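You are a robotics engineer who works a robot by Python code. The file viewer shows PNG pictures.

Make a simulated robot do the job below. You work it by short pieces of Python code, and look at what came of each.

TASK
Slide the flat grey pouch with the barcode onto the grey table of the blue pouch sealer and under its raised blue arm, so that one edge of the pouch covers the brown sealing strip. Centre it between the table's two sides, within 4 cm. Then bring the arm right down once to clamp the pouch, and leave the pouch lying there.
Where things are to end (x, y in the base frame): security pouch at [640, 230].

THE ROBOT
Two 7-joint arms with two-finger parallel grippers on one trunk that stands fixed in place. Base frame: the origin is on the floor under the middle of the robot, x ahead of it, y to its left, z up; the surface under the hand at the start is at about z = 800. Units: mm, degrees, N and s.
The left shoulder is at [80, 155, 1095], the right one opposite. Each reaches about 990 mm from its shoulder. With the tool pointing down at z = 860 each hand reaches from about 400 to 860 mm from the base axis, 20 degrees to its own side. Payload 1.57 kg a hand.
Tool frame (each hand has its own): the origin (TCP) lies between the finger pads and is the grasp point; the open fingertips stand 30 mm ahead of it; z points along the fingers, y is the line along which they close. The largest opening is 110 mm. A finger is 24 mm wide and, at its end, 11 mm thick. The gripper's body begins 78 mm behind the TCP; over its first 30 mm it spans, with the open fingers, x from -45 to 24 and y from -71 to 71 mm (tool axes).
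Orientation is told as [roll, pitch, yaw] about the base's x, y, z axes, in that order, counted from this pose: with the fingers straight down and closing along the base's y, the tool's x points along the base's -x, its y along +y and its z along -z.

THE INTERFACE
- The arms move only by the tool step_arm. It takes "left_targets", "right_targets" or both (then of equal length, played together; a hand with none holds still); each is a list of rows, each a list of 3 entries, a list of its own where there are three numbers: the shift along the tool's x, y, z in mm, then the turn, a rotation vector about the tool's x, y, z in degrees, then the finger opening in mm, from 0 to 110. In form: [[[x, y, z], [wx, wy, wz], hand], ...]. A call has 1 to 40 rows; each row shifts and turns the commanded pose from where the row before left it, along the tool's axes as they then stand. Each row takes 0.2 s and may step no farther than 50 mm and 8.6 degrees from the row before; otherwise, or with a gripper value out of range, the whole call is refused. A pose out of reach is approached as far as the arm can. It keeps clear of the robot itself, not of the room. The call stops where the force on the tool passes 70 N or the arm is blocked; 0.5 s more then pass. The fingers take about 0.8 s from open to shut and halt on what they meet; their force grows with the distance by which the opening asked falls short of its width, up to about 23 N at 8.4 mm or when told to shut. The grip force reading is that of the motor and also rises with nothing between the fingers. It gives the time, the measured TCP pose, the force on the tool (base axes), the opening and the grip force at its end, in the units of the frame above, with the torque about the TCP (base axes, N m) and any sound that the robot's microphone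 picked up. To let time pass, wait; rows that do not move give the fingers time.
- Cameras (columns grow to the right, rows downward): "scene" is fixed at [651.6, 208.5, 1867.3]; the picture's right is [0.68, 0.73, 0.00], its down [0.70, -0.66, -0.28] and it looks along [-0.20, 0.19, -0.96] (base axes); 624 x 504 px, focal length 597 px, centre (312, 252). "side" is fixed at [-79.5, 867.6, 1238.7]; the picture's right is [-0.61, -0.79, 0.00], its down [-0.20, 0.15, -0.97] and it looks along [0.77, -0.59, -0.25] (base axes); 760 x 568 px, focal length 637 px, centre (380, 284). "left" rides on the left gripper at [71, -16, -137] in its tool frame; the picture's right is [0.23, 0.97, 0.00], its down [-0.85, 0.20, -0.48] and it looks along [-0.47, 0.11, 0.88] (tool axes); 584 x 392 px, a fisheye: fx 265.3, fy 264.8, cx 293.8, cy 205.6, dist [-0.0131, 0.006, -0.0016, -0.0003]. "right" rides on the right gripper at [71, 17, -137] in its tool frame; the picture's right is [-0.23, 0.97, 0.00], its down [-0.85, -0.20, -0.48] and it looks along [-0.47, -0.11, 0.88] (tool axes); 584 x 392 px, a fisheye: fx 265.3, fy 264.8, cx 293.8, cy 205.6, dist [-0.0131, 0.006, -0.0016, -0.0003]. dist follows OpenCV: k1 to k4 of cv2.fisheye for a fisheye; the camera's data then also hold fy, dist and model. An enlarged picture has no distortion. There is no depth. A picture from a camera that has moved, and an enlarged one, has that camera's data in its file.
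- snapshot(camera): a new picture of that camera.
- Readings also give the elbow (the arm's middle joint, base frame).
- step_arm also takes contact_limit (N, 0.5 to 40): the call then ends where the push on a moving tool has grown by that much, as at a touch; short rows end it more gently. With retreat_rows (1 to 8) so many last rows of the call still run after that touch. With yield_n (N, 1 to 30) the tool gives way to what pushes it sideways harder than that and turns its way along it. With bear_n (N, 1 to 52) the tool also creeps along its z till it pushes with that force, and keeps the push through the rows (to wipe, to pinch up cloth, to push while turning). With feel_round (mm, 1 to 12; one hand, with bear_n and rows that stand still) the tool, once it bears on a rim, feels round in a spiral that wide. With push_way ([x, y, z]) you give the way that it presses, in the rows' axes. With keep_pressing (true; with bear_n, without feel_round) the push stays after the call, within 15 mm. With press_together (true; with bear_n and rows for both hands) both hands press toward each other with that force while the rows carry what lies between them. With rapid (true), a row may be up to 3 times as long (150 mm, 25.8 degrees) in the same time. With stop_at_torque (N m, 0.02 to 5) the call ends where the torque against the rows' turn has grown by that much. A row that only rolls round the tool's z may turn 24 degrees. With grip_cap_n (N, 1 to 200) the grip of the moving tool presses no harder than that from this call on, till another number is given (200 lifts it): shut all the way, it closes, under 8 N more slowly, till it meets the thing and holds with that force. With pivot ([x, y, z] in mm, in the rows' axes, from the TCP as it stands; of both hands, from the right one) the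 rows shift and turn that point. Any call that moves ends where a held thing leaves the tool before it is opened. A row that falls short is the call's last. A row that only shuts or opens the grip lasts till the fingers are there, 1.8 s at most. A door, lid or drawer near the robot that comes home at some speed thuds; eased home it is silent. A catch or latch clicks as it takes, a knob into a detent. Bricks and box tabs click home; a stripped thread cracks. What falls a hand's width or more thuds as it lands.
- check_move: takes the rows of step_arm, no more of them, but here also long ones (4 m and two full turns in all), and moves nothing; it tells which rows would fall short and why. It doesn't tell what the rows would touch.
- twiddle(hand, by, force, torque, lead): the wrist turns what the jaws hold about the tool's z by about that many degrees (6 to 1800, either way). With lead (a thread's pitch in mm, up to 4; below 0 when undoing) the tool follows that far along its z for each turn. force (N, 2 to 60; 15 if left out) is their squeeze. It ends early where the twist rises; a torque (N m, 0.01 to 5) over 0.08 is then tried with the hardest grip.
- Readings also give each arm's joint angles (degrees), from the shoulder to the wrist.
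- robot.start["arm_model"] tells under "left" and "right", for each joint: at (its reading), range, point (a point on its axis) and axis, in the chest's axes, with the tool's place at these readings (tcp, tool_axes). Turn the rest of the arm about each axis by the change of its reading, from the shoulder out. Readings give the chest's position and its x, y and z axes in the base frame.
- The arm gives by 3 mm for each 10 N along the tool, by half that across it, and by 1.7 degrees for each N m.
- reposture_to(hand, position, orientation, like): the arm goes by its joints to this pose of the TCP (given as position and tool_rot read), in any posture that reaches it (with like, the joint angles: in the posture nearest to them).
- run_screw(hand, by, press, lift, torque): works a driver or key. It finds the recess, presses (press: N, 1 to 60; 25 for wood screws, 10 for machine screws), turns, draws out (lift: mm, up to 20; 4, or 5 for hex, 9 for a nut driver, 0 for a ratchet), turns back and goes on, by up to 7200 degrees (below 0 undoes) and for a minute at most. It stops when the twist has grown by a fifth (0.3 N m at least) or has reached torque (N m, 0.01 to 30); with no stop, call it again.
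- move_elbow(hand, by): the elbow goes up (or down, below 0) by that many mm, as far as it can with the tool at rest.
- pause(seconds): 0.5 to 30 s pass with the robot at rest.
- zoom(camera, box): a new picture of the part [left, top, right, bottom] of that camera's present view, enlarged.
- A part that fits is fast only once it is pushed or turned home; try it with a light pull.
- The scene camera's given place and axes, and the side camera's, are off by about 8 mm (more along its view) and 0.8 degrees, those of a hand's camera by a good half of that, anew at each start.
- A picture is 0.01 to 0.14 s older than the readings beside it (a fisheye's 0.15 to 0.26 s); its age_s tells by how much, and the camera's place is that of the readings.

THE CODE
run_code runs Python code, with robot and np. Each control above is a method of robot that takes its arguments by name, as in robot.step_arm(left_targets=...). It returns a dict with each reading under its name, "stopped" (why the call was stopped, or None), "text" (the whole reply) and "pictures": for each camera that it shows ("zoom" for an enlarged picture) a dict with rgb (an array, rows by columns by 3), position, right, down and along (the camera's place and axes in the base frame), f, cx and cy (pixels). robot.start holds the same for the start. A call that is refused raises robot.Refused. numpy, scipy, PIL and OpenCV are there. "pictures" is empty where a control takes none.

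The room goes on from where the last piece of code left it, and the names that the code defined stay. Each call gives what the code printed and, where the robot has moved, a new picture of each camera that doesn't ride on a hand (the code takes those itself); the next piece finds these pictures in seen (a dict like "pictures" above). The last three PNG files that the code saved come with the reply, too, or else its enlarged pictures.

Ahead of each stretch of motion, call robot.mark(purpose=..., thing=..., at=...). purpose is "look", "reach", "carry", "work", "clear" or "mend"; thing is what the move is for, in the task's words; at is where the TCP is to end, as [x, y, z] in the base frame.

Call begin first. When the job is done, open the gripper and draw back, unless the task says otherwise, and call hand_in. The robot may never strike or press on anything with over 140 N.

Request:
begin()

```text
The code runs in /workdir/runs/start0.
time_s: 0.0
left_position: [325.6, 452.8, 1292.6]
left_tool_rot: [0.0, 0.1, 0.1]
left_force: [0.6, -0.4, 0.2]
left_torque: [0.0, -0.02, -0.02]
left_opening: 110.0
left_gripper_force: 0.1
left_joint angles: [2.5, -8.7, -33.4, 88.6, -12.2, 93.2, -37.1]
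left_elbow: [53.3, 238.8, 1477.4]
right_position: [512.1, 31.7, 1272.8]
right_tool_rot: [0.0, 0.0, 0.0]
right_force: [-0.1, -0.4, 0.1]
right_torque: [0.02, 0.02, 0.0]
right_opening: 110.0
right_gripper_force: 0.0
right_joint angles: [-29.4, 16.3, 1.2, 76.5, -8.2, 91.7, 30.6]
right_elbow: [209.4, -143.3, 1465.6]
chest position: [84.0, 1.2, 1094.7]
chest axes: [[1.0, 0.0, -0.0023], [0.0, 1.0, -0.0009], [0.0023, 0.0009, 1.0]]
at 0 s; pictures: scene, side
```

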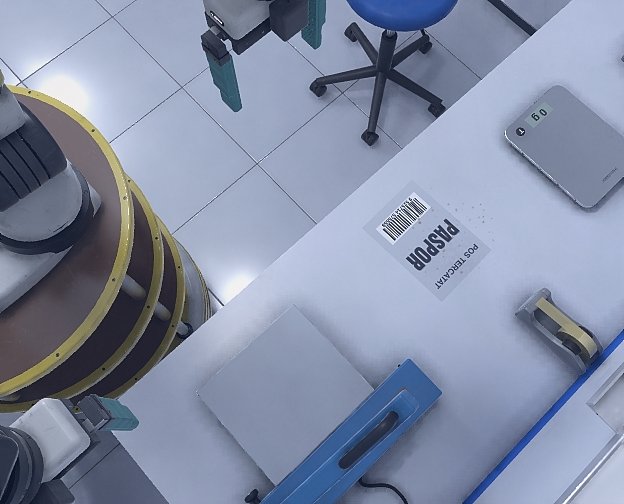

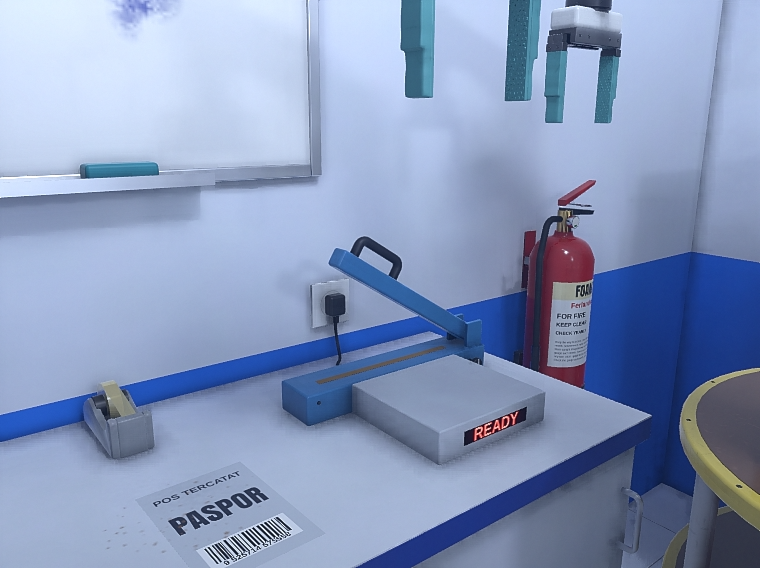

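```python
from PIL import Image
import cv2
print(robot.start.keys())
print(robot.start['arm_model'])
def save(p,name): Image.fromarray(p['rgb']).save(name)
z1=robot.zoom(camera='side',box=[260,220,570,480]); save(z1['pictures']['zoom'],'a.png')
z2=robot.zoom(camera='side',box=[110,430,350,568]); save(z2['pictures']['zoom'],'b.png')
z3=robot.zoom(camera='scene',box=[340,160,520,320]); save(z3['pictures']['zoom'],'c.png')
for z in (z1,z2,z3):
    print({k:(v if k!='rgb' else v.shape) for k,v in z['pictures']['zoom'].items()})
```

```text
dict_keys(['stopped', 'text', 'time_s', 'left_position', 'left_tool_rot', 'left_force', 'left_torque', 'left_opening', 'left_gripper_force', 'left_joint angles', 'left_elbow', 'right_position', 'right_tool_rot', 'right_force', 'right_torque', 'right_opening', 'right_gripper_force', 'right_joint angles', 'right_elbow', 'chest position', 'chest axes', 'pictures', 'arm_model'])
{'left': {'at': [2.48, -8.7, -33.39, 88.55, -12.18, 93.15, -37.07], 'range': [[-129.0, 129.0], [-84.0, 118.0], [-147.0, 147.0], [2.0, 147.0], [-164.0, 164.0], [-115.0, 115.0], [-172.0, 172.0]], 'point': [[-2.1, 130.2, -147.7], [-2.5, 154.0, 0.4], [-20.5, 171.7, 115.4], [-31.7, 235.9, 384.8], [50.2, 308.1, 428.9], [238.6, 450.5, 442.7], [238.8, 450.5, 372.7]], 'axis': [[-0.0022, 0.1584, 0.9874], [-0.043, 0.9864, -0.1584], [0.1533, -0.1501, -0.9767], [-0.5793, 0.7871, -0.2119], [-0.7965, -0.6018, -0.0583], [-0.6028, 0.7979, -0.0013], [-0.0035, -0.001, 1.0]], 'slides': [False, False, False, False, False, False, False], 'tcp': [239.4, 450.7, 199.7], 'tool_axes': [[-1.0, -0.0001, -0.0035], [-0.0001, 1.0, 0.001], [0.0035, 0.001, -1.0]]}, 'right': {'at': [-29.35, 16.34, 1.23, 76.52, -8.21, 91.73, 30.62], 'range': [[-129.0, 129.0], [-84.0, 118.0], [-147.0, 147.0], [2.0, 147.0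], [-164.0, 164.0], [-115.0, 115.0], [-172.0, 172.0]], 'point': [[-2.1, -132.0, -147.9], [-2.5, -156.0, 0.2], [26.1, -158.1, 114.3], [124.7, -142.5, 372.9], [222.1, -91.3, 414.8], [425.5, 29.1, 422.9], [425.7, 29.3, 352.9]], 'axis': [[0.0022, 0.1602, -0.9871], [-0.4905, 0.8603, 0.1385], [0.243, -0.0176, 0.9698], [-0.5084, 0.8492, 0.1428], [0.86, 0.5091, 0.034], [-0.5094, 0.8605, 0.0], [0.0033, 0.0019, -1.0]], 'slides': [False, False, False, False, False, False, False], 'tcp': [426.3, 29.6, 179.9], 'tool_axes': [[-1.0, -0.0001, -0.0033], [-0.0001, 1.0, 0.0019], [0.0033, 0.0019, -1.0]]}}
{'position': array([ -79.5,  867.6, 1238.7]), 'right': array([-0.6095, -0.7928,  0.    ]), 'down': array([-0.196 ,  0.1507, -0.969 ]), 'along': array([ 0.7682, -0.5906, -0.2472]), 'f': 1391.4, 'cx': 303.5, 'cy': 139.8, 'age_s': 0.066, 'rgb': (568, 760, 3)}
{'position': array([ -79.5,  867.6, 1238.7]), 'right': array([-0.6095, -0.7928,  0.    ]), 'down': array([-0.196 ,  0.1507, -0.969 ]), 'along': array([ 0.7682, -0.5906, -0.2472]), 'f': 2016.9, 'cx': 855.0, 'cy': -331.3, 'age_s': 0.066, 'rgb': (568, 760, 3)}
{'position': array([ 651.6,  208.5, 1867.3]), 'right': array([0.684 , 0.7294, 0.    ]), 'down': array([ 0.7003, -0.6567, -0.2798]), 'along': array([-0.2041,  0.1914, -0.9601]), 'f': 1880.1, 'cx': -59.7, 'cy': 289.8, 'age_s': 0.052, 'rgb': (504, 624, 3)}
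at 0 s; pictures: a.png, b.png, c.png
```

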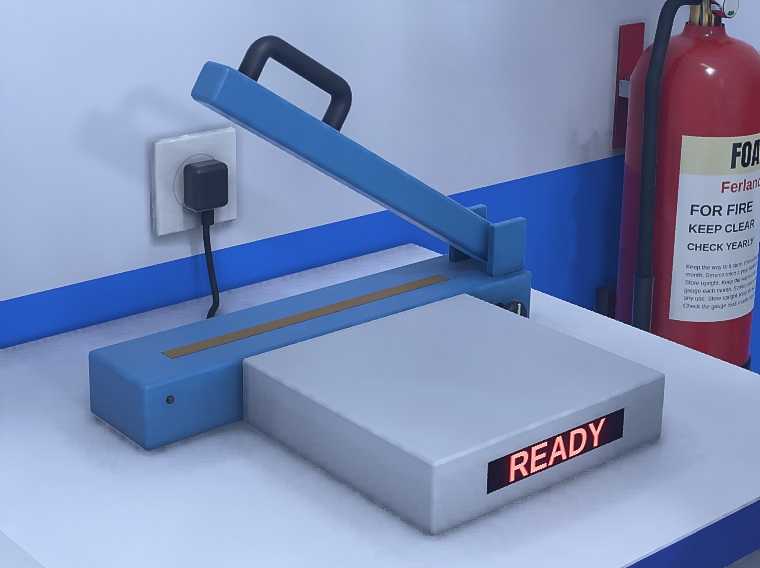

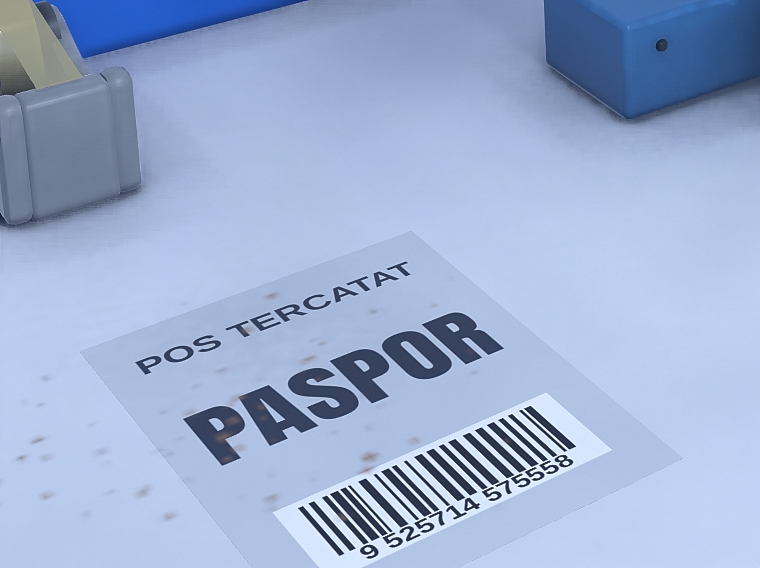

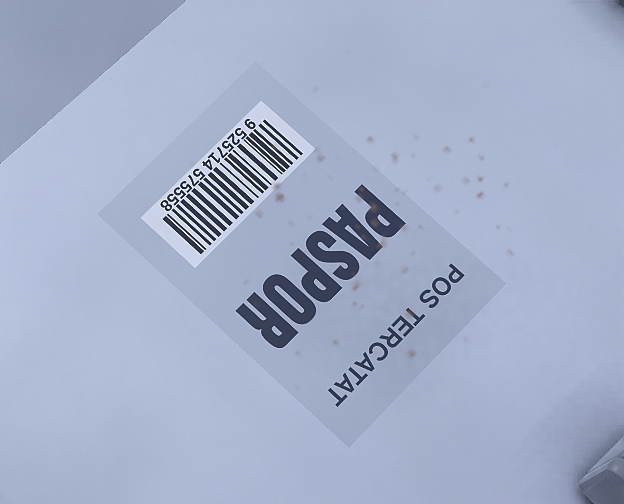

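```python
def ray(p,u,v):
    if p.get('model','')=='fisheye' or (p.get('dist') is not None and 'model' in p and 'fish' in str(p['model'])):
        K=np.array([[p['f'],0,p['cx']],[0,p.get('fy',p['f']),p['cy']],[0,0,1.]])
        x,y=cv2.fisheye.undistortPoints(np.array([[[u,v]]],float),K,np.array(p['dist'],float))[0,0]
    else:
        x=(u-p['cx'])/p['f']; y=(v-p['cy'])/p.get('fy',p['f'])
    d=np.array(p['along'])+x*np.array(p['right'])+y*np.array(p['down'])
    return np.array(p['position'],float), d/np.linalg.norm(d)
def onz(p,u,v,z):
    o,d=ray(p,u,v); return o+d*(z-o[2])/d[2]
def tri(*obs):
    A=np.zeros((3,3));b=np.zeros(3);rs=[]
    for p,u,v in obs:
        o,d=ray(p,u,v);M=np.eye(3)-np.outer(d,d);A+=M;b+=M@o;rs.append((o,M))
    X=np.linalg.solve(A,b); return X.round(1),[round(float(np.linalg.norm(M@(X-o))),1) for o,M in rs]
def proj(p,X):
    d=np.array(X,float)-np.array(p['position']); c=np.array([d@p['right'],d@p['down'],d@p['along']])
    if 'model' in p and 'fish' in str(p['model']):
        K=np.array([[p['f'],0,p['cx']],[0,p.get('fy',p['f']),p['cy']],[0,0,1.]])
        return cv2.fisheye.projectPoints(c.reshape(1,1,3),np.zeros(3),np.zeros(3),K,np.array(p['dist'],float))[0][0,0]
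    return np.array([p['cx']+p['f']*c[0]/c[2],p['cy']+p.get('fy',p['f'])*c[1]/c[2]])
Z1,Z2,Z3=[z['pictures']['zoom'] for z in (z1,z2,z3)]
S0=robot.start['pictures']['scene']; D0=robot.start['pictures']['side']
print('pouch corners')
print(tri((Z2,412,231),(Z3,349,447)))
print(tri((Z2,80,352),(Z3,506,284)))
print(tri((Z2,683,458),(Z3,98,213)))
for uv in [(349,447),(506,284),(98,213),(256,61),(0,163),(186,0)]: print(uv,onz(Z3,*uv,800).round(1))
z4=robot.zoom(camera='scene',box=[180,290,450,504]); Z4=z4['pictures']['zoom']; save(Z4,'a.png')
print({k:(v if k!='rgb' else v.shape) for k,v in Z4.items()})
l=robot.snapshot(camera='left'); save(l['pictures']['left'],'b.png'); L0=l['pictures']['left']
r=robot.snapshot(camera='right'); save(r['pictures']['right'],'c.png'); R0=r['pictures']['right']
print({k:(v if k!='rgb' else v.shape) for k,v in L0.items()})
print({k:(v if k!='rgb' else v.shape) for k,v in R0.items()})
```

```text
pouch corners
(array([657.5, 537. , 786.2]), [4.7, 4.7])
(array([653.2, 679.1, 785.2]), [4.9, 4.9])
(array([454.1, 530. , 786.7]), [3.9, 3.9])
(349, 447) [655.  528.7 800. ]
(506, 284) [651.1 667.9 800. ]
(98, 213) [454.3 522.8 800. ]
(256, 61) [450.5 662.4 800. ]
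(0, 163) [391.2 502.  800. ]
(186, 0) [392.4 660.  800. ]
{'position': array([ 651.6,  208.5, 1867.3]), 'right': array([0.684 , 0.7294, 0.    ]), 'down': array([ 0.7003, -0.6567, -0.2798]), 'along': array([-0.2041,  0.1914, -0.9601]), 'f': 1379.4, 'cx': 305.1, 'cy': -78.4, 'age_s': 0.052, 'rgb': (504, 624, 3)}
{'position': array([ 253.9,  437.5, 1428.3]), 'right': array([-0.2271,  0.9738, -0.0017]), 'down': array([0.8558, 0.2004, 0.477 ]), 'along': array([ 0.4648,  0.1069, -0.879 ]), 'f': 265.3, 'cx': 293.8, 'cy': 205.6, 'fy': 264.8, 'dist': array([-0.0131,  0.006 , -0.0016, -0.0003]), 'model': 'fisheye', 'age_s': 0.183, 'rgb': (392, 584, 3)}
{'position': array([ 441.9,   50.3, 1409.9]), 'right': array([ 0.2267,  0.974 , -0.0028]), 'down': array([ 0.8558, -0.1978,  0.4778]), 'along': array([ 0.4648, -0.1107, -0.8785]), 'f': 265.3, 'cx': 293.8, 'cy': 205.6, 'fy': 264.8, 'dist': array([-0.0131,  0.006 , -0.0016, -0.0003]), 'model': 'fisheye', 'age_s': 0.194, 'rgb': (392, 584, 3)}
at 0 s; pictures: a.png, b.png, c.png
```

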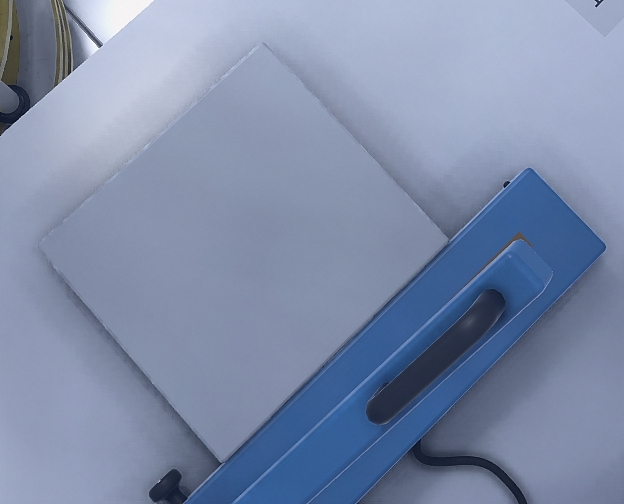

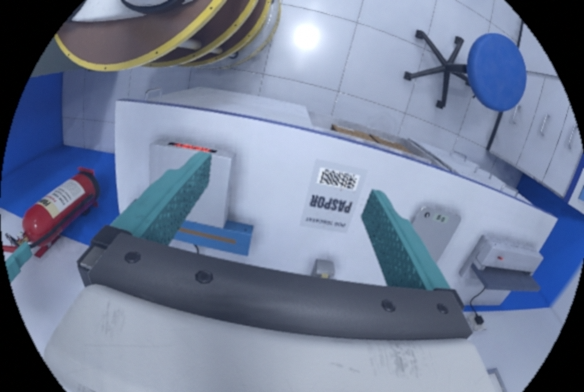

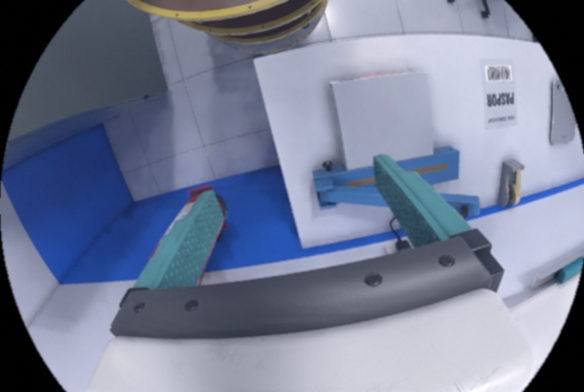

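```python
z5=robot.zoom(camera='left',box=[280,100,460,240]); Z5=z5['pictures']['zoom']; save(Z5,'a.png')
z6=robot.zoom(camera='left',box=[120,120,280,270]); Z6=z6['pictures']['zoom']; save(Z6,'b.png')
z7=robot.zoom(camera='right',box=[300,50,490,230]); Z7=z7['pictures']['zoom']; save(Z7,'c.png')
for Z in (Z5,Z6,Z7): print({k:(v if k!='rgb' else v.shape) for k,v in Z.items()})
```

```text
{'position': array([ 253.9,  437.5, 1428.3]), 'right': array([-0.2271,  0.9738, -0.0017]), 'down': array([0.8558, 0.2004, 0.477 ]), 'along': array([ 0.4648,  0.1069, -0.879 ]), 'f': 698.6, 'cx': 38.4, 'cy': 412.4, 'age_s': 0.183, 'rgb': (584, 584, 3)}
{'position': array([ 253.9,  437.5, 1428.3]), 'right': array([-0.2271,  0.9738, -0.0017]), 'down': array([0.8558, 0.2004, 0.477 ]), 'along': array([ 0.4648,  0.1069, -0.879 ]), 'f': 771.0, 'cx': 624.0, 'cy': 332.4, 'age_s': 0.183, 'rgb': (584, 584, 3)}
{'position': array([ 441.9,   50.3, 1409.9]), 'right': array([ 0.2267,  0.974 , -0.0028]), 'down': array([ 0.8558, -0.1978,  0.4778]), 'along': array([ 0.4648, -0.1107, -0.8785]), 'f': 542.2, 'cx': -12.8, 'cy': 497.6, 'age_s': 0.194, 'rgb': (584, 584, 3)}
at 0 s; pictures: a.png, b.png, c.png
```

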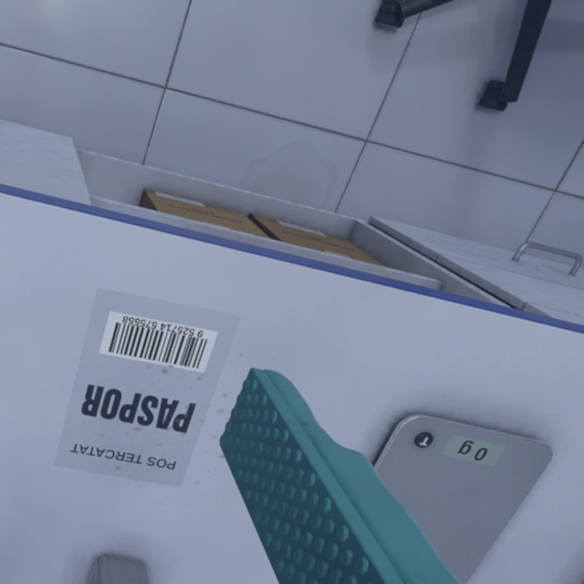

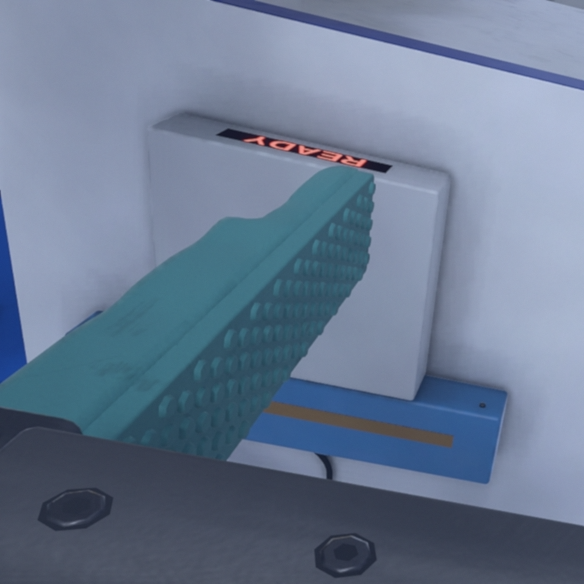

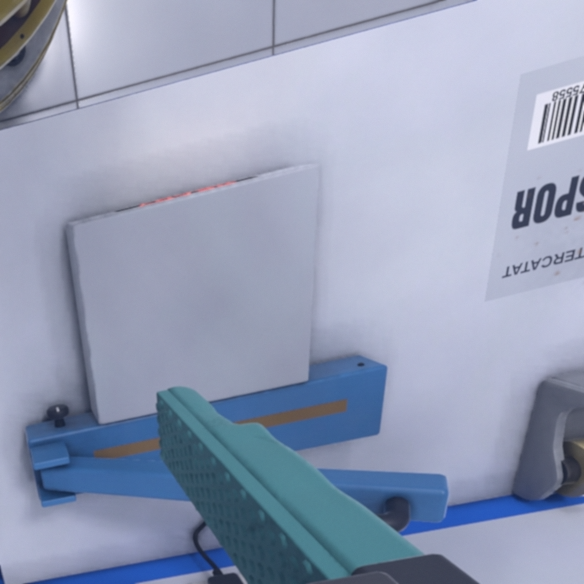

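```python
from scipy.optimize import least_squares
from scipy.spatial.transform import Rotation as Rot
obs={
'P1':[('side',Z2,412,231),('scene',Z3,349,447),('L',Z5,54,466),('R',Z7,486,299)],
'P2':[('side',Z2,80,352),('scene',Z3,506,284),('L',Z5,181,487)],
'P3':[('side',Z2,683,458),('scene',Z3,98,213),('L',Z5,98,289),('R',Z7,520,73)],
'P4':[('scene',Z3,256,61),('L',Z5,241,316)],
'T1':[('side',Z1,433,464),('scene',Z4,264,43),('L',Z6,441,190),('R',Z7,318,166)],
'T2':[('side',Z1,665,374),('scene',Z4,40,247),('L',Z6,149,126),('R',Z7,73,226)],
'T3':[('side',Z1,244,359),('scene',Z4,449,241),('L',Z6,414,400),('R',Z7,308,381)],
'T4':[('side',Z1,466,293),('scene',Z4,221,463),('R',Z7,98,424)],
'B1':[('side',Z1,144,388),('scene',Z4,528,168),('R',Z7,386,366)],
'B2':[('side',Z1,90,352),('scene',Z4,607,247),('L',Z6,489,483),('R',Z7,380,434)],
'S1':[('side',Z1,171,359),('L',Z6,453,435),('R',Z7,346,400)],
'S2':[('side',Z1,162,352),('L',Z6,451,446),('R',Z7,346,412)],
'S3':[('side',Z1,449,280),('R',Z7,95,449)],
'T1b':[('side',Z1,434,534),('L',Z6,449,173)],
'B1b':[('side',Z1,147,450),('L',Z6,507,391)],
}
for k,o in obs.items(): print(k,tri(*[(p,u,v) for _,p,u,v in o]))
cams=['side','scene','L','R']
def adj(p,c):
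    Rm=Rot.from_rotvec(np.radians(c[3:])).as_matrix()
    q=dict(p); q['position']=np.array(p['position'])+c[:3]
    for k in ('right','down','along'): q[k]=Rm@np.array(p[k])
    return q
def BA(obs,cams,extra=None):
    names=list(obs)
    X0=np.concatenate([np.zeros(6*len(cams))]+[tri(*[(p,u,v) for _,p,u,v in obs[k]])[0] for k in names])
    def res(x):
        C={c:x[6*i:6*i+6] for i,c in enumerate(cams)}
        P={k:x[6*len(cams)+3*i:6*len(cams)+3*i+3] for i,k in enumerate(names)}
        r=[]
        for c in cams:
            s=(6,0.5) if c in('side','scene') else (3,0.3)
            r+=list(C[c][:3]/s[0])+list(C[c][3:]/s[1])
        for k in names:
            for c,p,u,v in obs[k]:
                r+=list((proj(adj(p,C[c]),P[k])-[u,v])/1.2)
        if extra: r+=extra(P)
        return np.array(r)
    s=least_squares(res,X0,loss='soft_l1')
    x=s.x
    return {c:x[6*i:6*i+6] for i,c in enumerate(cams)},{k:x[6*len(cams)+3*i:6*len(cams)+3*i+3] for i,k in enumerate(names)},s
def extra(P):
    r=[(P[k][2]-P['P1'][2])/0.5 for k in('P2','P3','P4')]+[(P[k][2]-P['P1'][2])/2 for k in('T1b','B1b')]
    r+=[(P[k][2]-P['T1'][2])/0.7 for k in('T2','T3','T4')]
    r+=[(P[k][2]-P['S1'][2])/0.7 for k in('S2','S3')]
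    return r
C,P,s=BA(obs,cams,extra)
print(s.cost)
for k in C: print(k,C[k].round(2))
for k in P: print(k,P[k].round(1))
```

```text
P1 (array([652.3, 542.7, 792.4]), [1.6, 11.6, 3.9, 7.3])
P2 (array([650.2, 683.1, 786.9]), [2.8, 8.8, 7.6])
P3 (array([450.4, 535.6, 792.3]), [1.2, 10.2, 4.6, 5.7])
P4 (array([446.2, 679.6, 776.7]), [6.8, 6.8])
T1 (array([479.3, 336.1, 839.8]), [2.5, 11.0, 6.2, 7.3])
T2 (array([479.1, 115.2, 839. ]), [3.4, 10.7, 4.8, 7.8])
T3 (array([680. , 335.5, 841. ]), [1.6, 11.4, 4.2, 8.0])
T4 (array([680.6, 112.4, 840.9]), [3.9, 10.3, 7.3])
B1 (array([683.5, 414.2, 841. ]), [4.2, 10.5, 7.9])
B2 (array([760.7, 416.1, 840.4]), [1.2, 11.3, 4.3, 8.4])
S1 (array([708.4, 380.6, 843.6]), [1.0, 3.5, 3.9])
S2 (array([721.2, 380.5, 844.8]), [1.1, 3.9, 4.7])
S3 (array([707.6, 111.8, 842.9]), [0.8, 0.8])
T1b (array([475.3, 338.1, 795.6]), [2.1, 2.1])
B1b (array([679.2, 418.9, 794.7]), [1.1, 1.1])
14.276581608407003
side [-1.13  2.89  5.03  0.01  0.03 -0.3 ]
scene [-4.46 10.55 -0.64  0.21  0.1   0.12]
L [ 1.81 -0.51 -0.36 -0.13 -0.05  0.16]
R [-0.38 -1.65 -0.45 -0.03  0.36 -0.06]
P1 [647.8 544.1 797.4]
P2 [643.7 684.6 797.3]
P3 [447.  537.3 797.3]
P4 [442.6 677.9 797.4]
T1 [475.9 338.7 845.6]
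T2 [475.  119.4 845.5]
T3 [674.7 338.  846. ]
T4 [673.5 117.2 845.6]
B1 [677.5 417.7 844.9]
B2 [754.9 418.2 845.7]
S1 [705.6 378.6 846.8]
S2 [718.8 378.3 847. ]
S3 [702.  109.6 846.7]
T1b [476.1 335.9 797.6]
B1b [678.5 417.3 798.1]
at 0 s; pictures: none, as the robot has not moved
```

```python
z8=robot.zoom(camera='side',box=[270,500,360,568]); Z8=z8['pictures']['zoom']; save(Z8,'a.png')
z9=robot.zoom(camera='side',box=[360,340,760,568]); Z9=z9['pictures']['zoom']; save(Z9,'b.png')
z10=robot.zoom(camera='left',box=[295,135,380,235]); Z10=z10['pictures']['zoom']; save(Z10,'c.png')
```

```text
at 0 s; pictures: a.png, b.png, c.png
```

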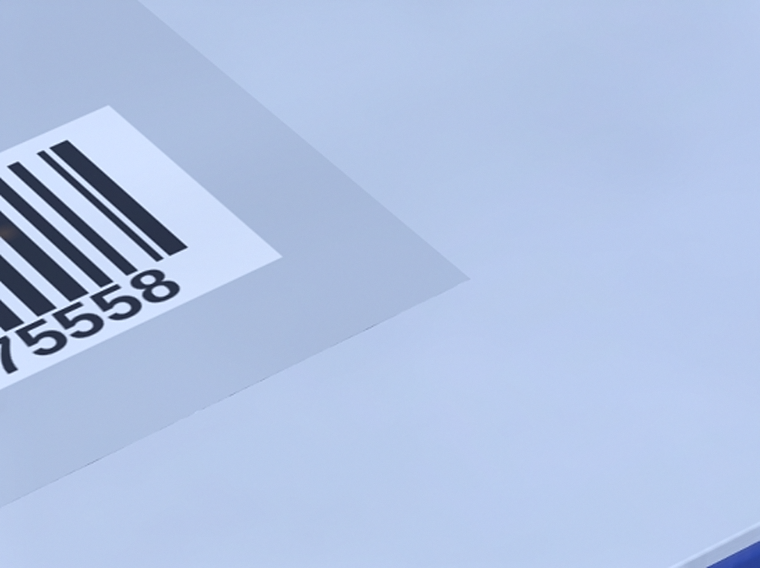

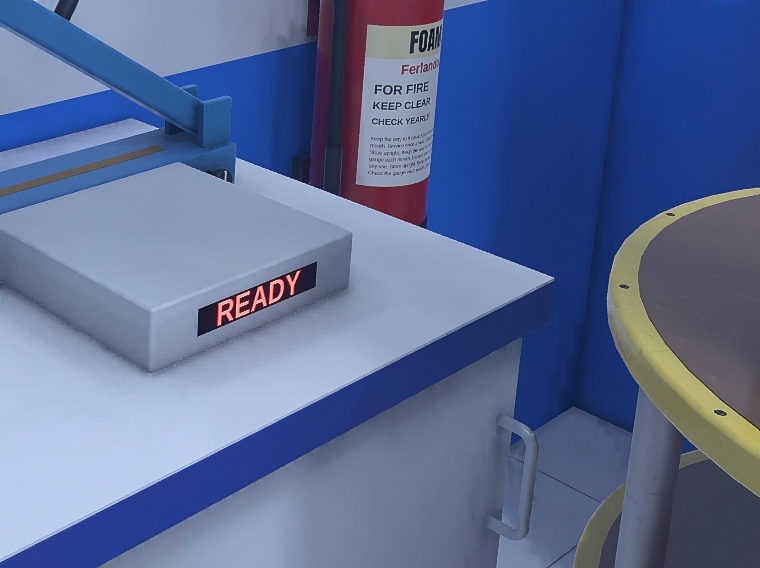

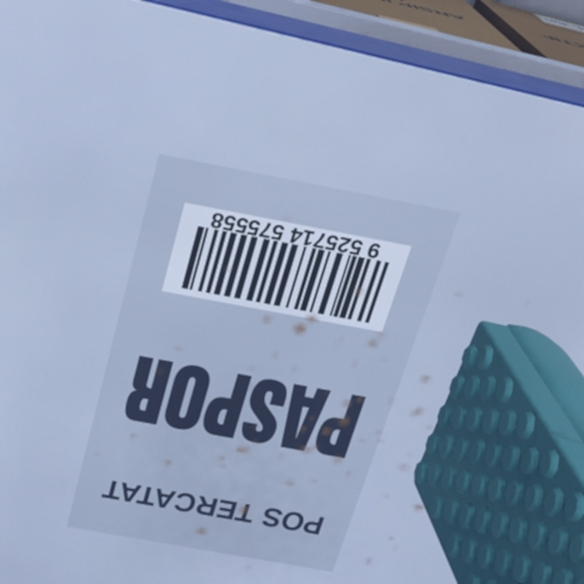

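```python
def A(p,c): return adj(p,C[c])
zb=797.5
print('bench edge')
for p,c,uv in [(Z3,'scene',(0,163)),(Z3,'scene',(186,0)),(Z4,'scene',(0,137)),(Z4,'scene',(153,0)),(Z9,'side',(554,279)),(Z9,'side',(0,563)),(Z10,'L',(584,108)),(Z10,'L',(140,0))]:
    print(c,onz(A(p,c),*uv,zb).round(1))
# the robot's disc
def disc_res(x):
    r=[]
    for uv in [(25,88),(80,116),(115,160),(133,220),(125,280),(95,330),(45,378)]:
        X=onz(A(S0,'scene'),*uv,x[0]); r.append(np.hypot(X[0]-x[2],X[1])-x[1])
    for uv in [(755,189),(680,205),(630,237),(610,280)]:
        X=onz(A(Z9,'side'),*uv,x[0]); r.append(np.hypot(X[0]-x[2],X[1])-x[1])
    return r
s=least_squares(disc_res,[850,260,0]); print('disc z,r,cx',s.x,s.fun.round(1))
z11=robot.zoom(camera='side',box=[315,225,495,375]); Z11=z11['pictures']['zoom']; save(Z11,'a.png')
z12=robot.zoom(camera='scene',box=[310,350,450,490]); Z12=z12['pictures']['zoom']; save(Z12,'b.png')
z13=robot.zoom(camera='right',box=[305,140,490,240]); Z13=z13['pictures']['zoom']; save(Z13,'c.png')
```

```text
bench edge
scene [383.4 516.9 797.5]
scene [384.1 675.7 797.5]
scene [383.3 145.2 797.5]
scene [382.3 303.2 797.5]
side [380.  -25.2 797.5]
side [380.1 538.5 797.5]
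L [384.  712.6 797.5]
L [383.8 510.3 797.5]
disc z,r,cx [888.04981916 290.55181313   6.29356205] [ 4.9 -2.2 -6.3 -1.1  4.   1.5  4.2  1.   0.3 -3.1 -3.1]
at 0 s; pictures: a.png, b.png, c.png
```

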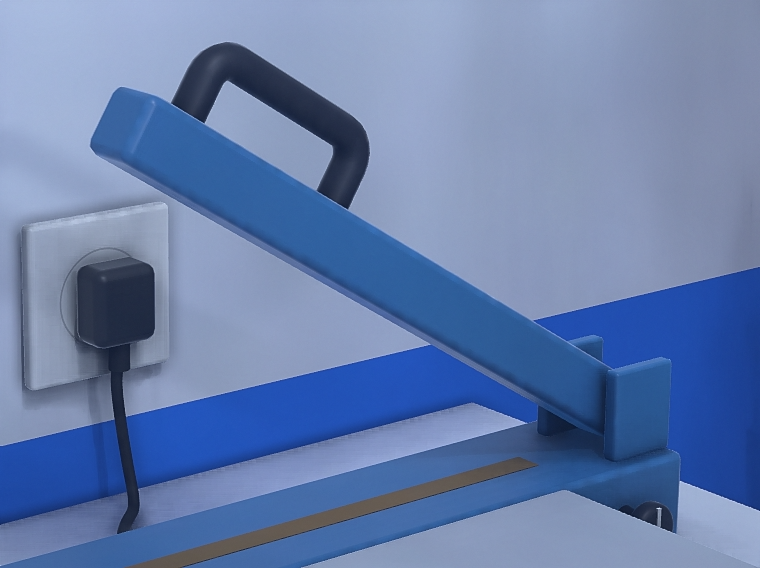

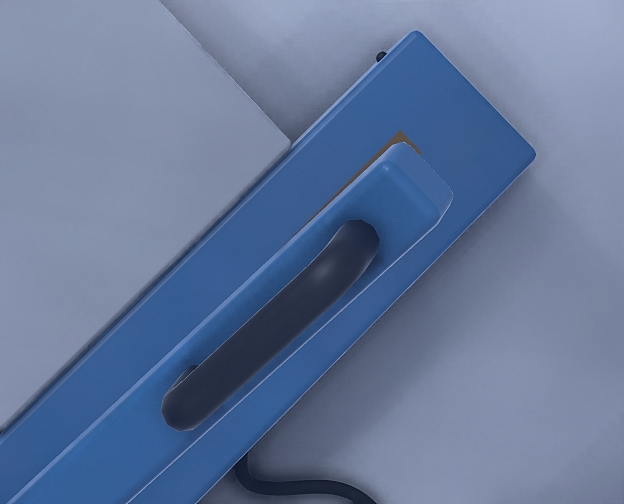

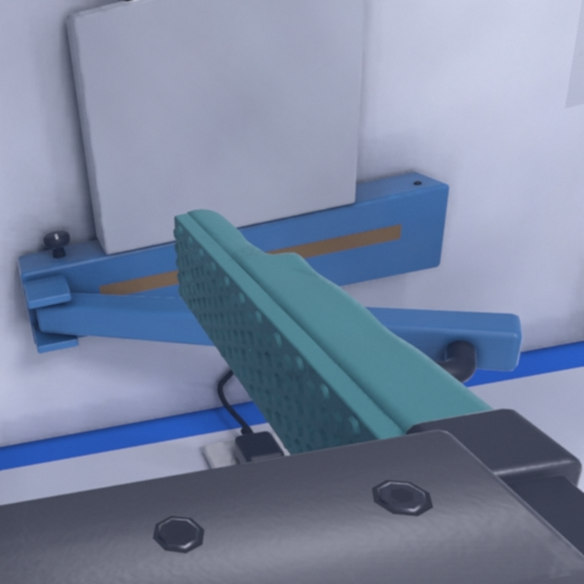

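```python
def onx(p,u,v,x):
    o,d=ray(p,u,v); return o+d*(x-o[0])/d[0]
a11,a12,a13=A(Z11,'side'),A(Z12,'scene'),A(Z13,'R')
print('arm near top',tri((a11,157,97),(a12,384,165),(a13,519,335)))
print('arm far top',tri((a11,120,87),(a12,437,217),(a13,515,370)))
print('arm near bot',tri((a11,128,165),(a12,402,141),(a13,517,314)))
print('handle c1',tri((a11,222,62),(a12,326,268)))
print('handle c2',tri((a11,352,138),(a12,183,409)))
for uv in [(157,97),(606,369),(128,163),(600,434)]: print('side face',onx(a11,*uv,697).round(1))
for uv in [(615,374),(671,359),(669,448),(614,461)]: print('cheek',onx(a11,*uv,683).round(1), onz(a11,*uv,845).round(1))
for uv in [(222,62),(352,138),(190,110),(335,198),(245,46),(355,117)]: print('handle',onx(a11,*uv,713).round(1))
print('wall foot',onz(A(D0,'side'),0,441,zb).round(1),onz(A(D0,'side'),430,332,zb).round(1))

RB=np.diag([-1.,1,-1])
def Rrpy(r,p,y): return Rot.from_euler('xyz',[r,p,y],degrees=True).as_matrix()@RB
def rpy(R): return Rot.from_matrix(R@RB).as_euler('xyz',degrees=True)
last=robot.start
def pose(h,r=None):
    r=r or last
    return np.array(r[h+'_position'],float),Rrpy(*r[h+'_tool_rot'])
def torows(p0,R0_,seq):
    rows=[]
    for p,R,o in seq:
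        rows.append([[float(v) for v in R0_.T@(np.array(p)-p0)],[float(v) for v in np.degrees(Rot.from_matrix(R0_.T@R).as_rotvec())],float(o)])
        p0,R0_=np.array(p,float),R
    return rows
def Rside(head,pitch):
    # fingers point along heading 'head' (deg about z from +x), pitched down by 'pitch'; closing in the vertical plane
    return Rot.from_euler('z',head+90,degrees=True).as_matrix()@Rrpy(-(90-pitch),0,0)
print(Rside(0,0).round(2)); print(Rside(-90,30).round(2))
p0,Rl=pose('left')
for yy in (610,560):
  seq=[([546,590,900],Rrpy(0,0,2),55),([546,590,828],Rrpy(0,0,2),55),([432,yy,828],Rrpy(0,0,90),55),([420,yy,870],Rside(0,80),55),([330,yy,860],Rside(0,30),55),([295,yy,800],Rside(0,0),40),([345,yy,798],Rside(0,0),40),([345,yy,900],Rside(0,0),0),([450,480,920],Rside(-45,0),0),([580,370,900],Rside(-90,10),0),([580,300,875],Rside(-90,25),0),([635,300,875],Rside(-90,25),0)]
  c=robot.check_move(left_targets=torows(p0,Rl,seq)); print(c['text'])
```

```text
arm near top (array([ 696.8,  332.6, 1055. ]), [1.4, 0.9, 0.6])
arm far top (array([ 722.6,  333.4, 1055.3]), [1.9, 1.2, 0.8])
arm near bot (array([ 696.9,  347.6, 1030.1]), [2.3, 0.6, 1.8])
handle c1 (array([ 707.7,  291.1, 1062.3]), [0.3, 0.3])
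handle c2 (array([ 710. ,  220.1, 1020.4]), [0.7, 0.7])
side face [ 697.   330.9 1054.1]
side face [697.   71.  889.2]
side face [ 697.   345.3 1029.2]
side face [697.   73.5 856.8]
cheek [683.   79.2 891.8] [784.6 -26.1 845. ]
cheek [683.   41.  891.9] [784.7 -69.5 845. ]
cheek [683.   39.8 846.2] [685.2  37.4 845. ]
cheek [683.   77.8 847.9] [688.6  71.9 845. ]
handle [ 713.   286.8 1061. ]
handle [ 713.   216.8 1019.4]
handle [ 713.   303.3 1042.8]
handle [713.  226.1 993.9]
handle [ 713.   274.9 1066.4]
handle [ 713.   215.2 1028.5]
wall foot [912.3 791.6 797.5] [896.1 -27.1 797.5]
[[-0. -0.  1.]
 [-1.  0. -0.]
 [ 0. -1. -0.]]
[[-1.    0.    0.  ]
 [ 0.    0.5  -0.87]
 [ 0.   -0.87 -0.5 ]]
every row is in reach
every row is in reach
at 0 s; pictures: scene, side
```

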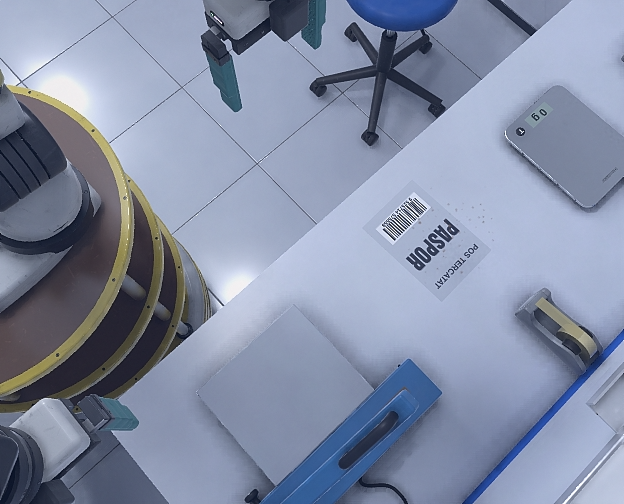

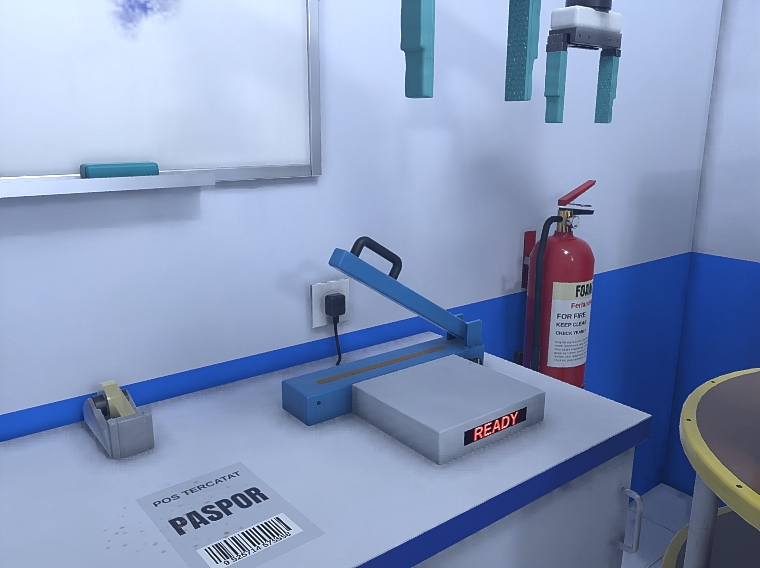

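```python
from scipy.spatial.transform import Slerp
def bez(pts,t):
    pts=[np.array(p,float) for p in pts]
    while len(pts)>1: pts=[a*(1-t)+b*t for a,b in zip(pts[:-1],pts[1:])]
    return pts[0]
def slerp(Ra,Rb,t): return Ra@Rot.from_rotvec(t*Rot.from_matrix(Ra.T@Rb).as_rotvec()).as_matrix()
def sm(t,a=0,b=1):
    t=min(max((t-a)/(b-a),0),1); return t*t*(3-2*t)
def sample(fn,vmax=42,wmax=7.5,ramp=2):
    ts=np.linspace(0,1,401); Q=[fn(t) for t in ts]
    c=[0]
    for a,b in zip(Q[:-1],Q[1:]):
        c.append(c[-1]+1e-9+max(np.linalg.norm(b[0]-a[0])/vmax,np.degrees(Rot.from_matrix(a[1].T@b[1]).magnitude())/wmax))
    n=1
    while True:
        w=np.array([min(1,(i+1)/(ramp+1),(n-i)/(ramp+1)) for i in range(n)])
        if w.sum()>=c[-1]: break
        n+=1
    s=np.cumsum(w)/w.sum()*c[-1]
    return [fn(t) for t in np.interp(s,c,ts)]
def go(h,seq,start=None,**kw):
    global last
    p0,R0_=start or pose(h)
    last=robot.step_arm(**{h+'_targets':torows(p0,R0_,seq)},**kw)
    print(len(seq),'rows; stopped:',last['stopped'])
    print({k:last[k] for k in last if k.startswith(h) or k in('time_s','sound')})
    return last
def snap(c,name):
    p=robot.snapshot(camera=c)['pictures'][c]; save(p,name); return p
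def zoom(c,box,name):
    p=robot.zoom(camera=c,box=box)['pictures']['zoom']; save(p,name); return p
p0,Ra=pose('left'); Rb=Rrpy(0,0,1.9); tgt=[546,590,838]
robot.mark(purpose='reach',thing='security pouch',at=[546,590,828])
seq=sample(lambda t:(bez([p0,[546,590,1020],tgt],t),slerp(Ra,Rb,t),110-55*sm(t,0,0.8)))
go('left',seq)
L1=snap('left','a.png'); R1=zoom('right',[440,20,560,150],'b.png')
```

```text
15 rows; stopped: None
{'time_s': 4.1, 'left_position': [546.2, 588.5, 838.7], 'left_tool_rot': [0.2, -0.1, 1.8], 'left_force': [-0.6, 1.0, -0.4], 'left_torque': [-0.01, -0.02, -0.01], 'left_opening': 55.1, 'left_gripper_force': 0.2, 'left_joint angles': [26.8, 52.3, -28.0, 75.8, 20.0, 50.0, -53.9], 'left_elbow': [366.5, 352.3, 1278.6], "left joints allow a turn about the tool's z of": [160.0, -250.0]}
at 4 s; pictures: scene, side, a.png, b.png
```

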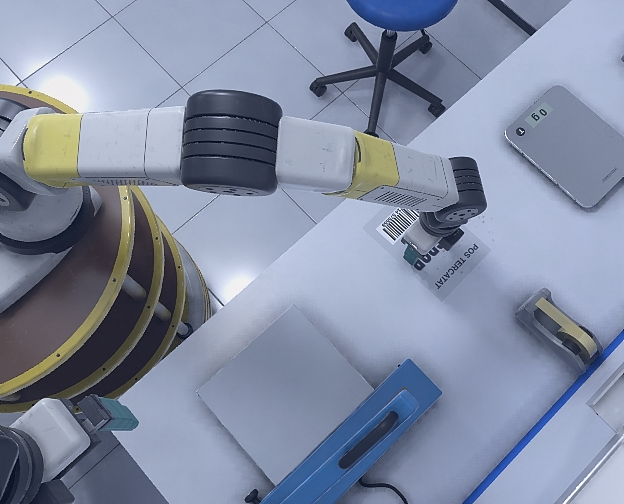

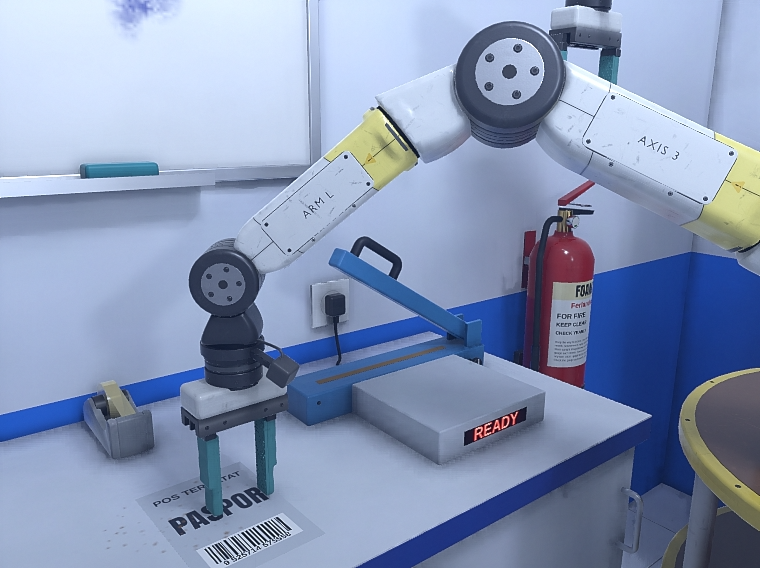

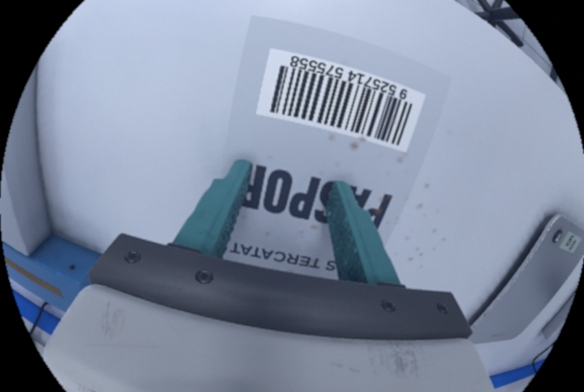

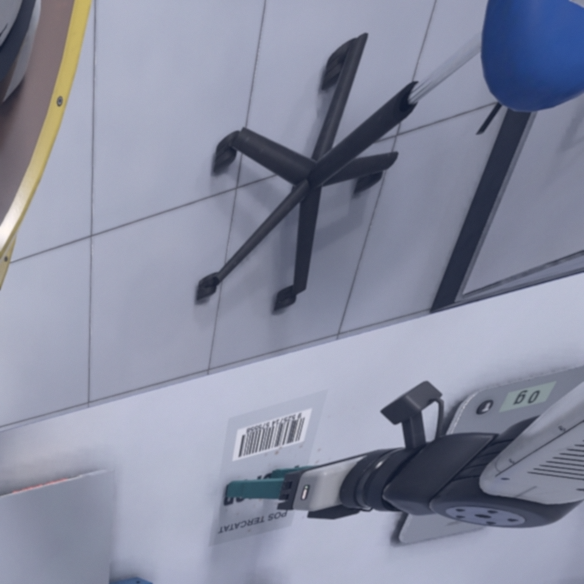

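```python
for uv in [(252,16),(450,78)]: print(onz(L1,*uv,zb).round(1),onz(L1,*uv,800).round(1))
p0,Ra=pose('left')
seq=[([546,589.5,z],Rrpy(0,0,1.9),55) for z in (835,832,830,828.5,827,825.5,824,822.5,821)]
r=go('left',seq,contact_limit=3); print(r['text'])
```

```text
[441.9 534.1 797.5] [442.4 534.6 800. ]
[437.  677.5 797.5] [437.6 675.9 800. ]
9 rows; stopped: stopped in row 5 (left hand): the force on the tool changed by as much as was asked; the commanded pose now lies on the row's line, as far along as the tool got
{'time_s': 5.6, 'left_position': [545.3, 589.9, 831.0], 'left_tool_rot': [-0.1, 0.2, 1.8], 'left_force': [0.4, 0.4, 1.0], 'left_torque': [0.03, -0.02, 0.0], 'left_opening': 55.1, 'left_gripper_force': 0.3, 'left_joint angles': [27.4, 53.5, -27.7, 74.8, 20.0, 50.4, -53.9], 'left_elbow': [368.5, 354.5, 1272.2], "left joints allow a turn about the tool's z of": [160.0, -250.0]}
time_s: 5.6
left_position: [545.3, 589.9, 831.0]
left_tool_rot: [-0.1, 0.2, 1.8]
left_force: [0.4, 0.4, 1.0]
left_torque: [0.03, -0.02, 0.0]
left_opening: 55.1
left_gripper_force: 0.3
left_joint angles: [27.4, 53.5, -27.7, 74.8, 20.0, 50.4, -53.9]
left_elbow: [368.5, 354.5, 1272.2]
right_position: [512.2, 31.6, 1273.1]
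right_tool_rot: [-0.1, 0.0, 0.0]
right_force: [0.4, 1.0, 0.1]
right_torque: [-0.01, 0.01, 0.02]
right_opening: 110.0
right_gripper_force: 0.0
right_joint angles: [-29.4, 16.2, 1.2, 76.6, -8.2, 91.8, 30.6]
right_elbow: [207.0, -143.9, 1467.3]
left joints allow a turn about the tool's z of: [160.0, -250.0]
chest position: [84.3, 1.9, 1094.4]
chest axes: [[1.0, 0.0, -0.0032], [0.0, 1.0, -0.0013], [0.0032, 0.0013, 1.0]]
stopped in row 5 (left hand): the force on the tool changed by as much as was asked; the commanded pose now lies on the row's line, as far along as the tool got
at 6 s; pictures: scene, side
```

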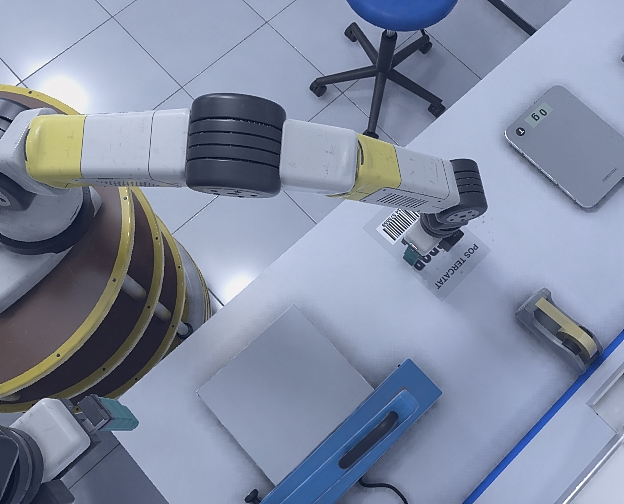

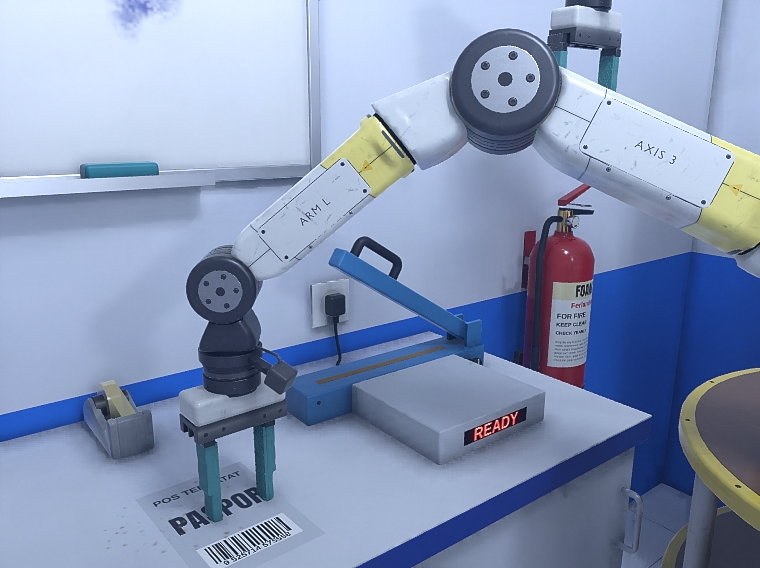

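```python
p0,Ra=pose('left'); pd0=p0.copy()
pd1=np.array([432,550,p0[2]])
robot.mark(purpose='work',thing='security pouch',at=[432,550,830])
drag=sample(lambda t:(pd0+(pd1-pd0)*t,Rrpy(0,0,1.9+88.1*t),55),vmax=10,wmax=5.5,ramp=1)
print(len(drag))
k=7
r=go('left',drag[:k],start=(p0,Rrpy(0,0,1.9)),bear_n=6)
print(r['text'].split('\n')[-1])
L2=snap('left','a.png')
```

```text
18
7 rows; stopped: None
{'time_s': 7.4, 'left_position': [503.1, 573.1, 830.8], 'left_tool_rot': [0.0, -0.1, 35.4], 'left_force': [0.7, 1.0, 3.8], 'left_torque': [0.02, 0.01, 0.02], 'left_opening': 55.1, 'left_gripper_force': 0.1, 'left_joint angles': [23.2, 50.0, -34.3, 86.6, 27.8, 45.0, -29.2], 'left_elbow': [362.9, 336.9, 1296.2], "left joints allow a turn about the tool's z of": [200.0, -220.0]}
chest axes: [[1.0, 0.0, -0.003], [0.0, 1.0, -0.0011], [0.003, 0.0011, 1.0]]
at 7 s; pictures: scene, side, a.png
```

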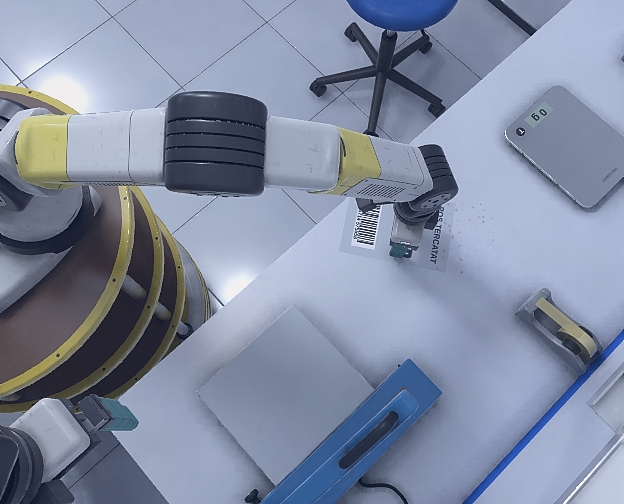

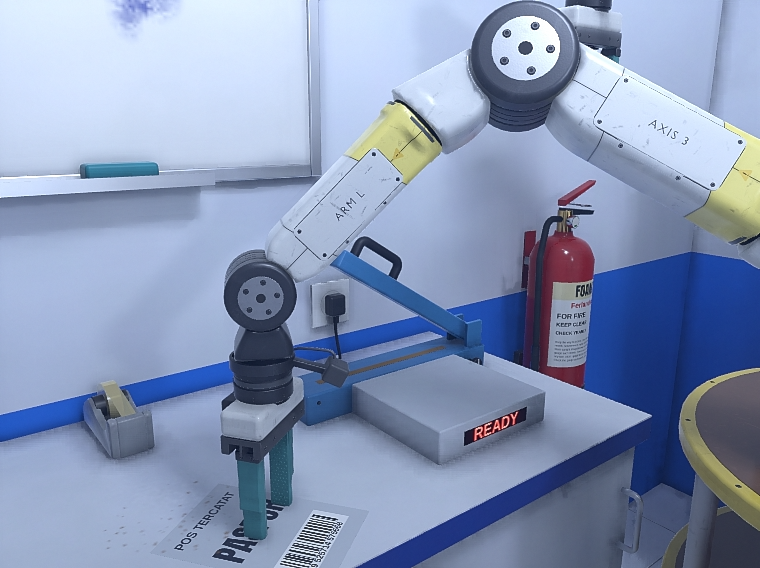

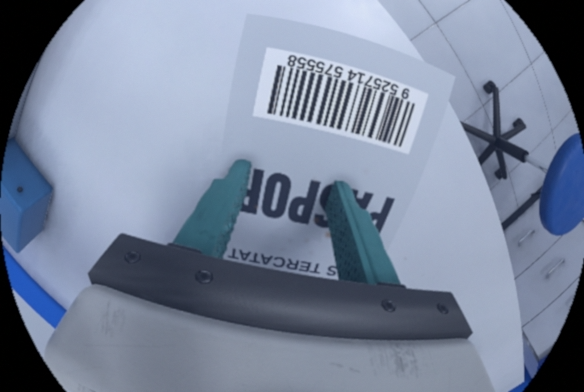

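```python
print(drag[k-1][0],rpy(drag[k-1][1]))
r=go('left',drag[k:],start=(drag[k-1][0],drag[k-1][1]),bear_n=6)
L3=snap('left','a.png'); Sz=zoom('scene',[290,150,450,300],'b.png'); Dz=zoom('side',[240,440,480,568],'c.png')
```

```text
[501.97941176 574.64411765 831.        ] [ 0.          0.         35.58529412]
11 rows; stopped: None
{'time_s': 10.1, 'left_position': [432.6, 548.7, 831.5], 'left_tool_rot': [0.0, 0.0, 90.0], 'left_force': [1.3, -0.3, 6.2], 'left_torque': [0.04, 0.01, 0.01], 'left_opening': 55.1, 'left_gripper_force': 0.0, 'left_joint angles': [16.8, 47.1, -45.0, 101.9, 41.1, 40.5, 9.2], 'left_elbow': [363.3, 306.0, 1323.2], "left joints allow a turn about the tool's z of": [260.0, -180.0]}
at 10 s; pictures: scene, side, a.png, b.png, c.png
```

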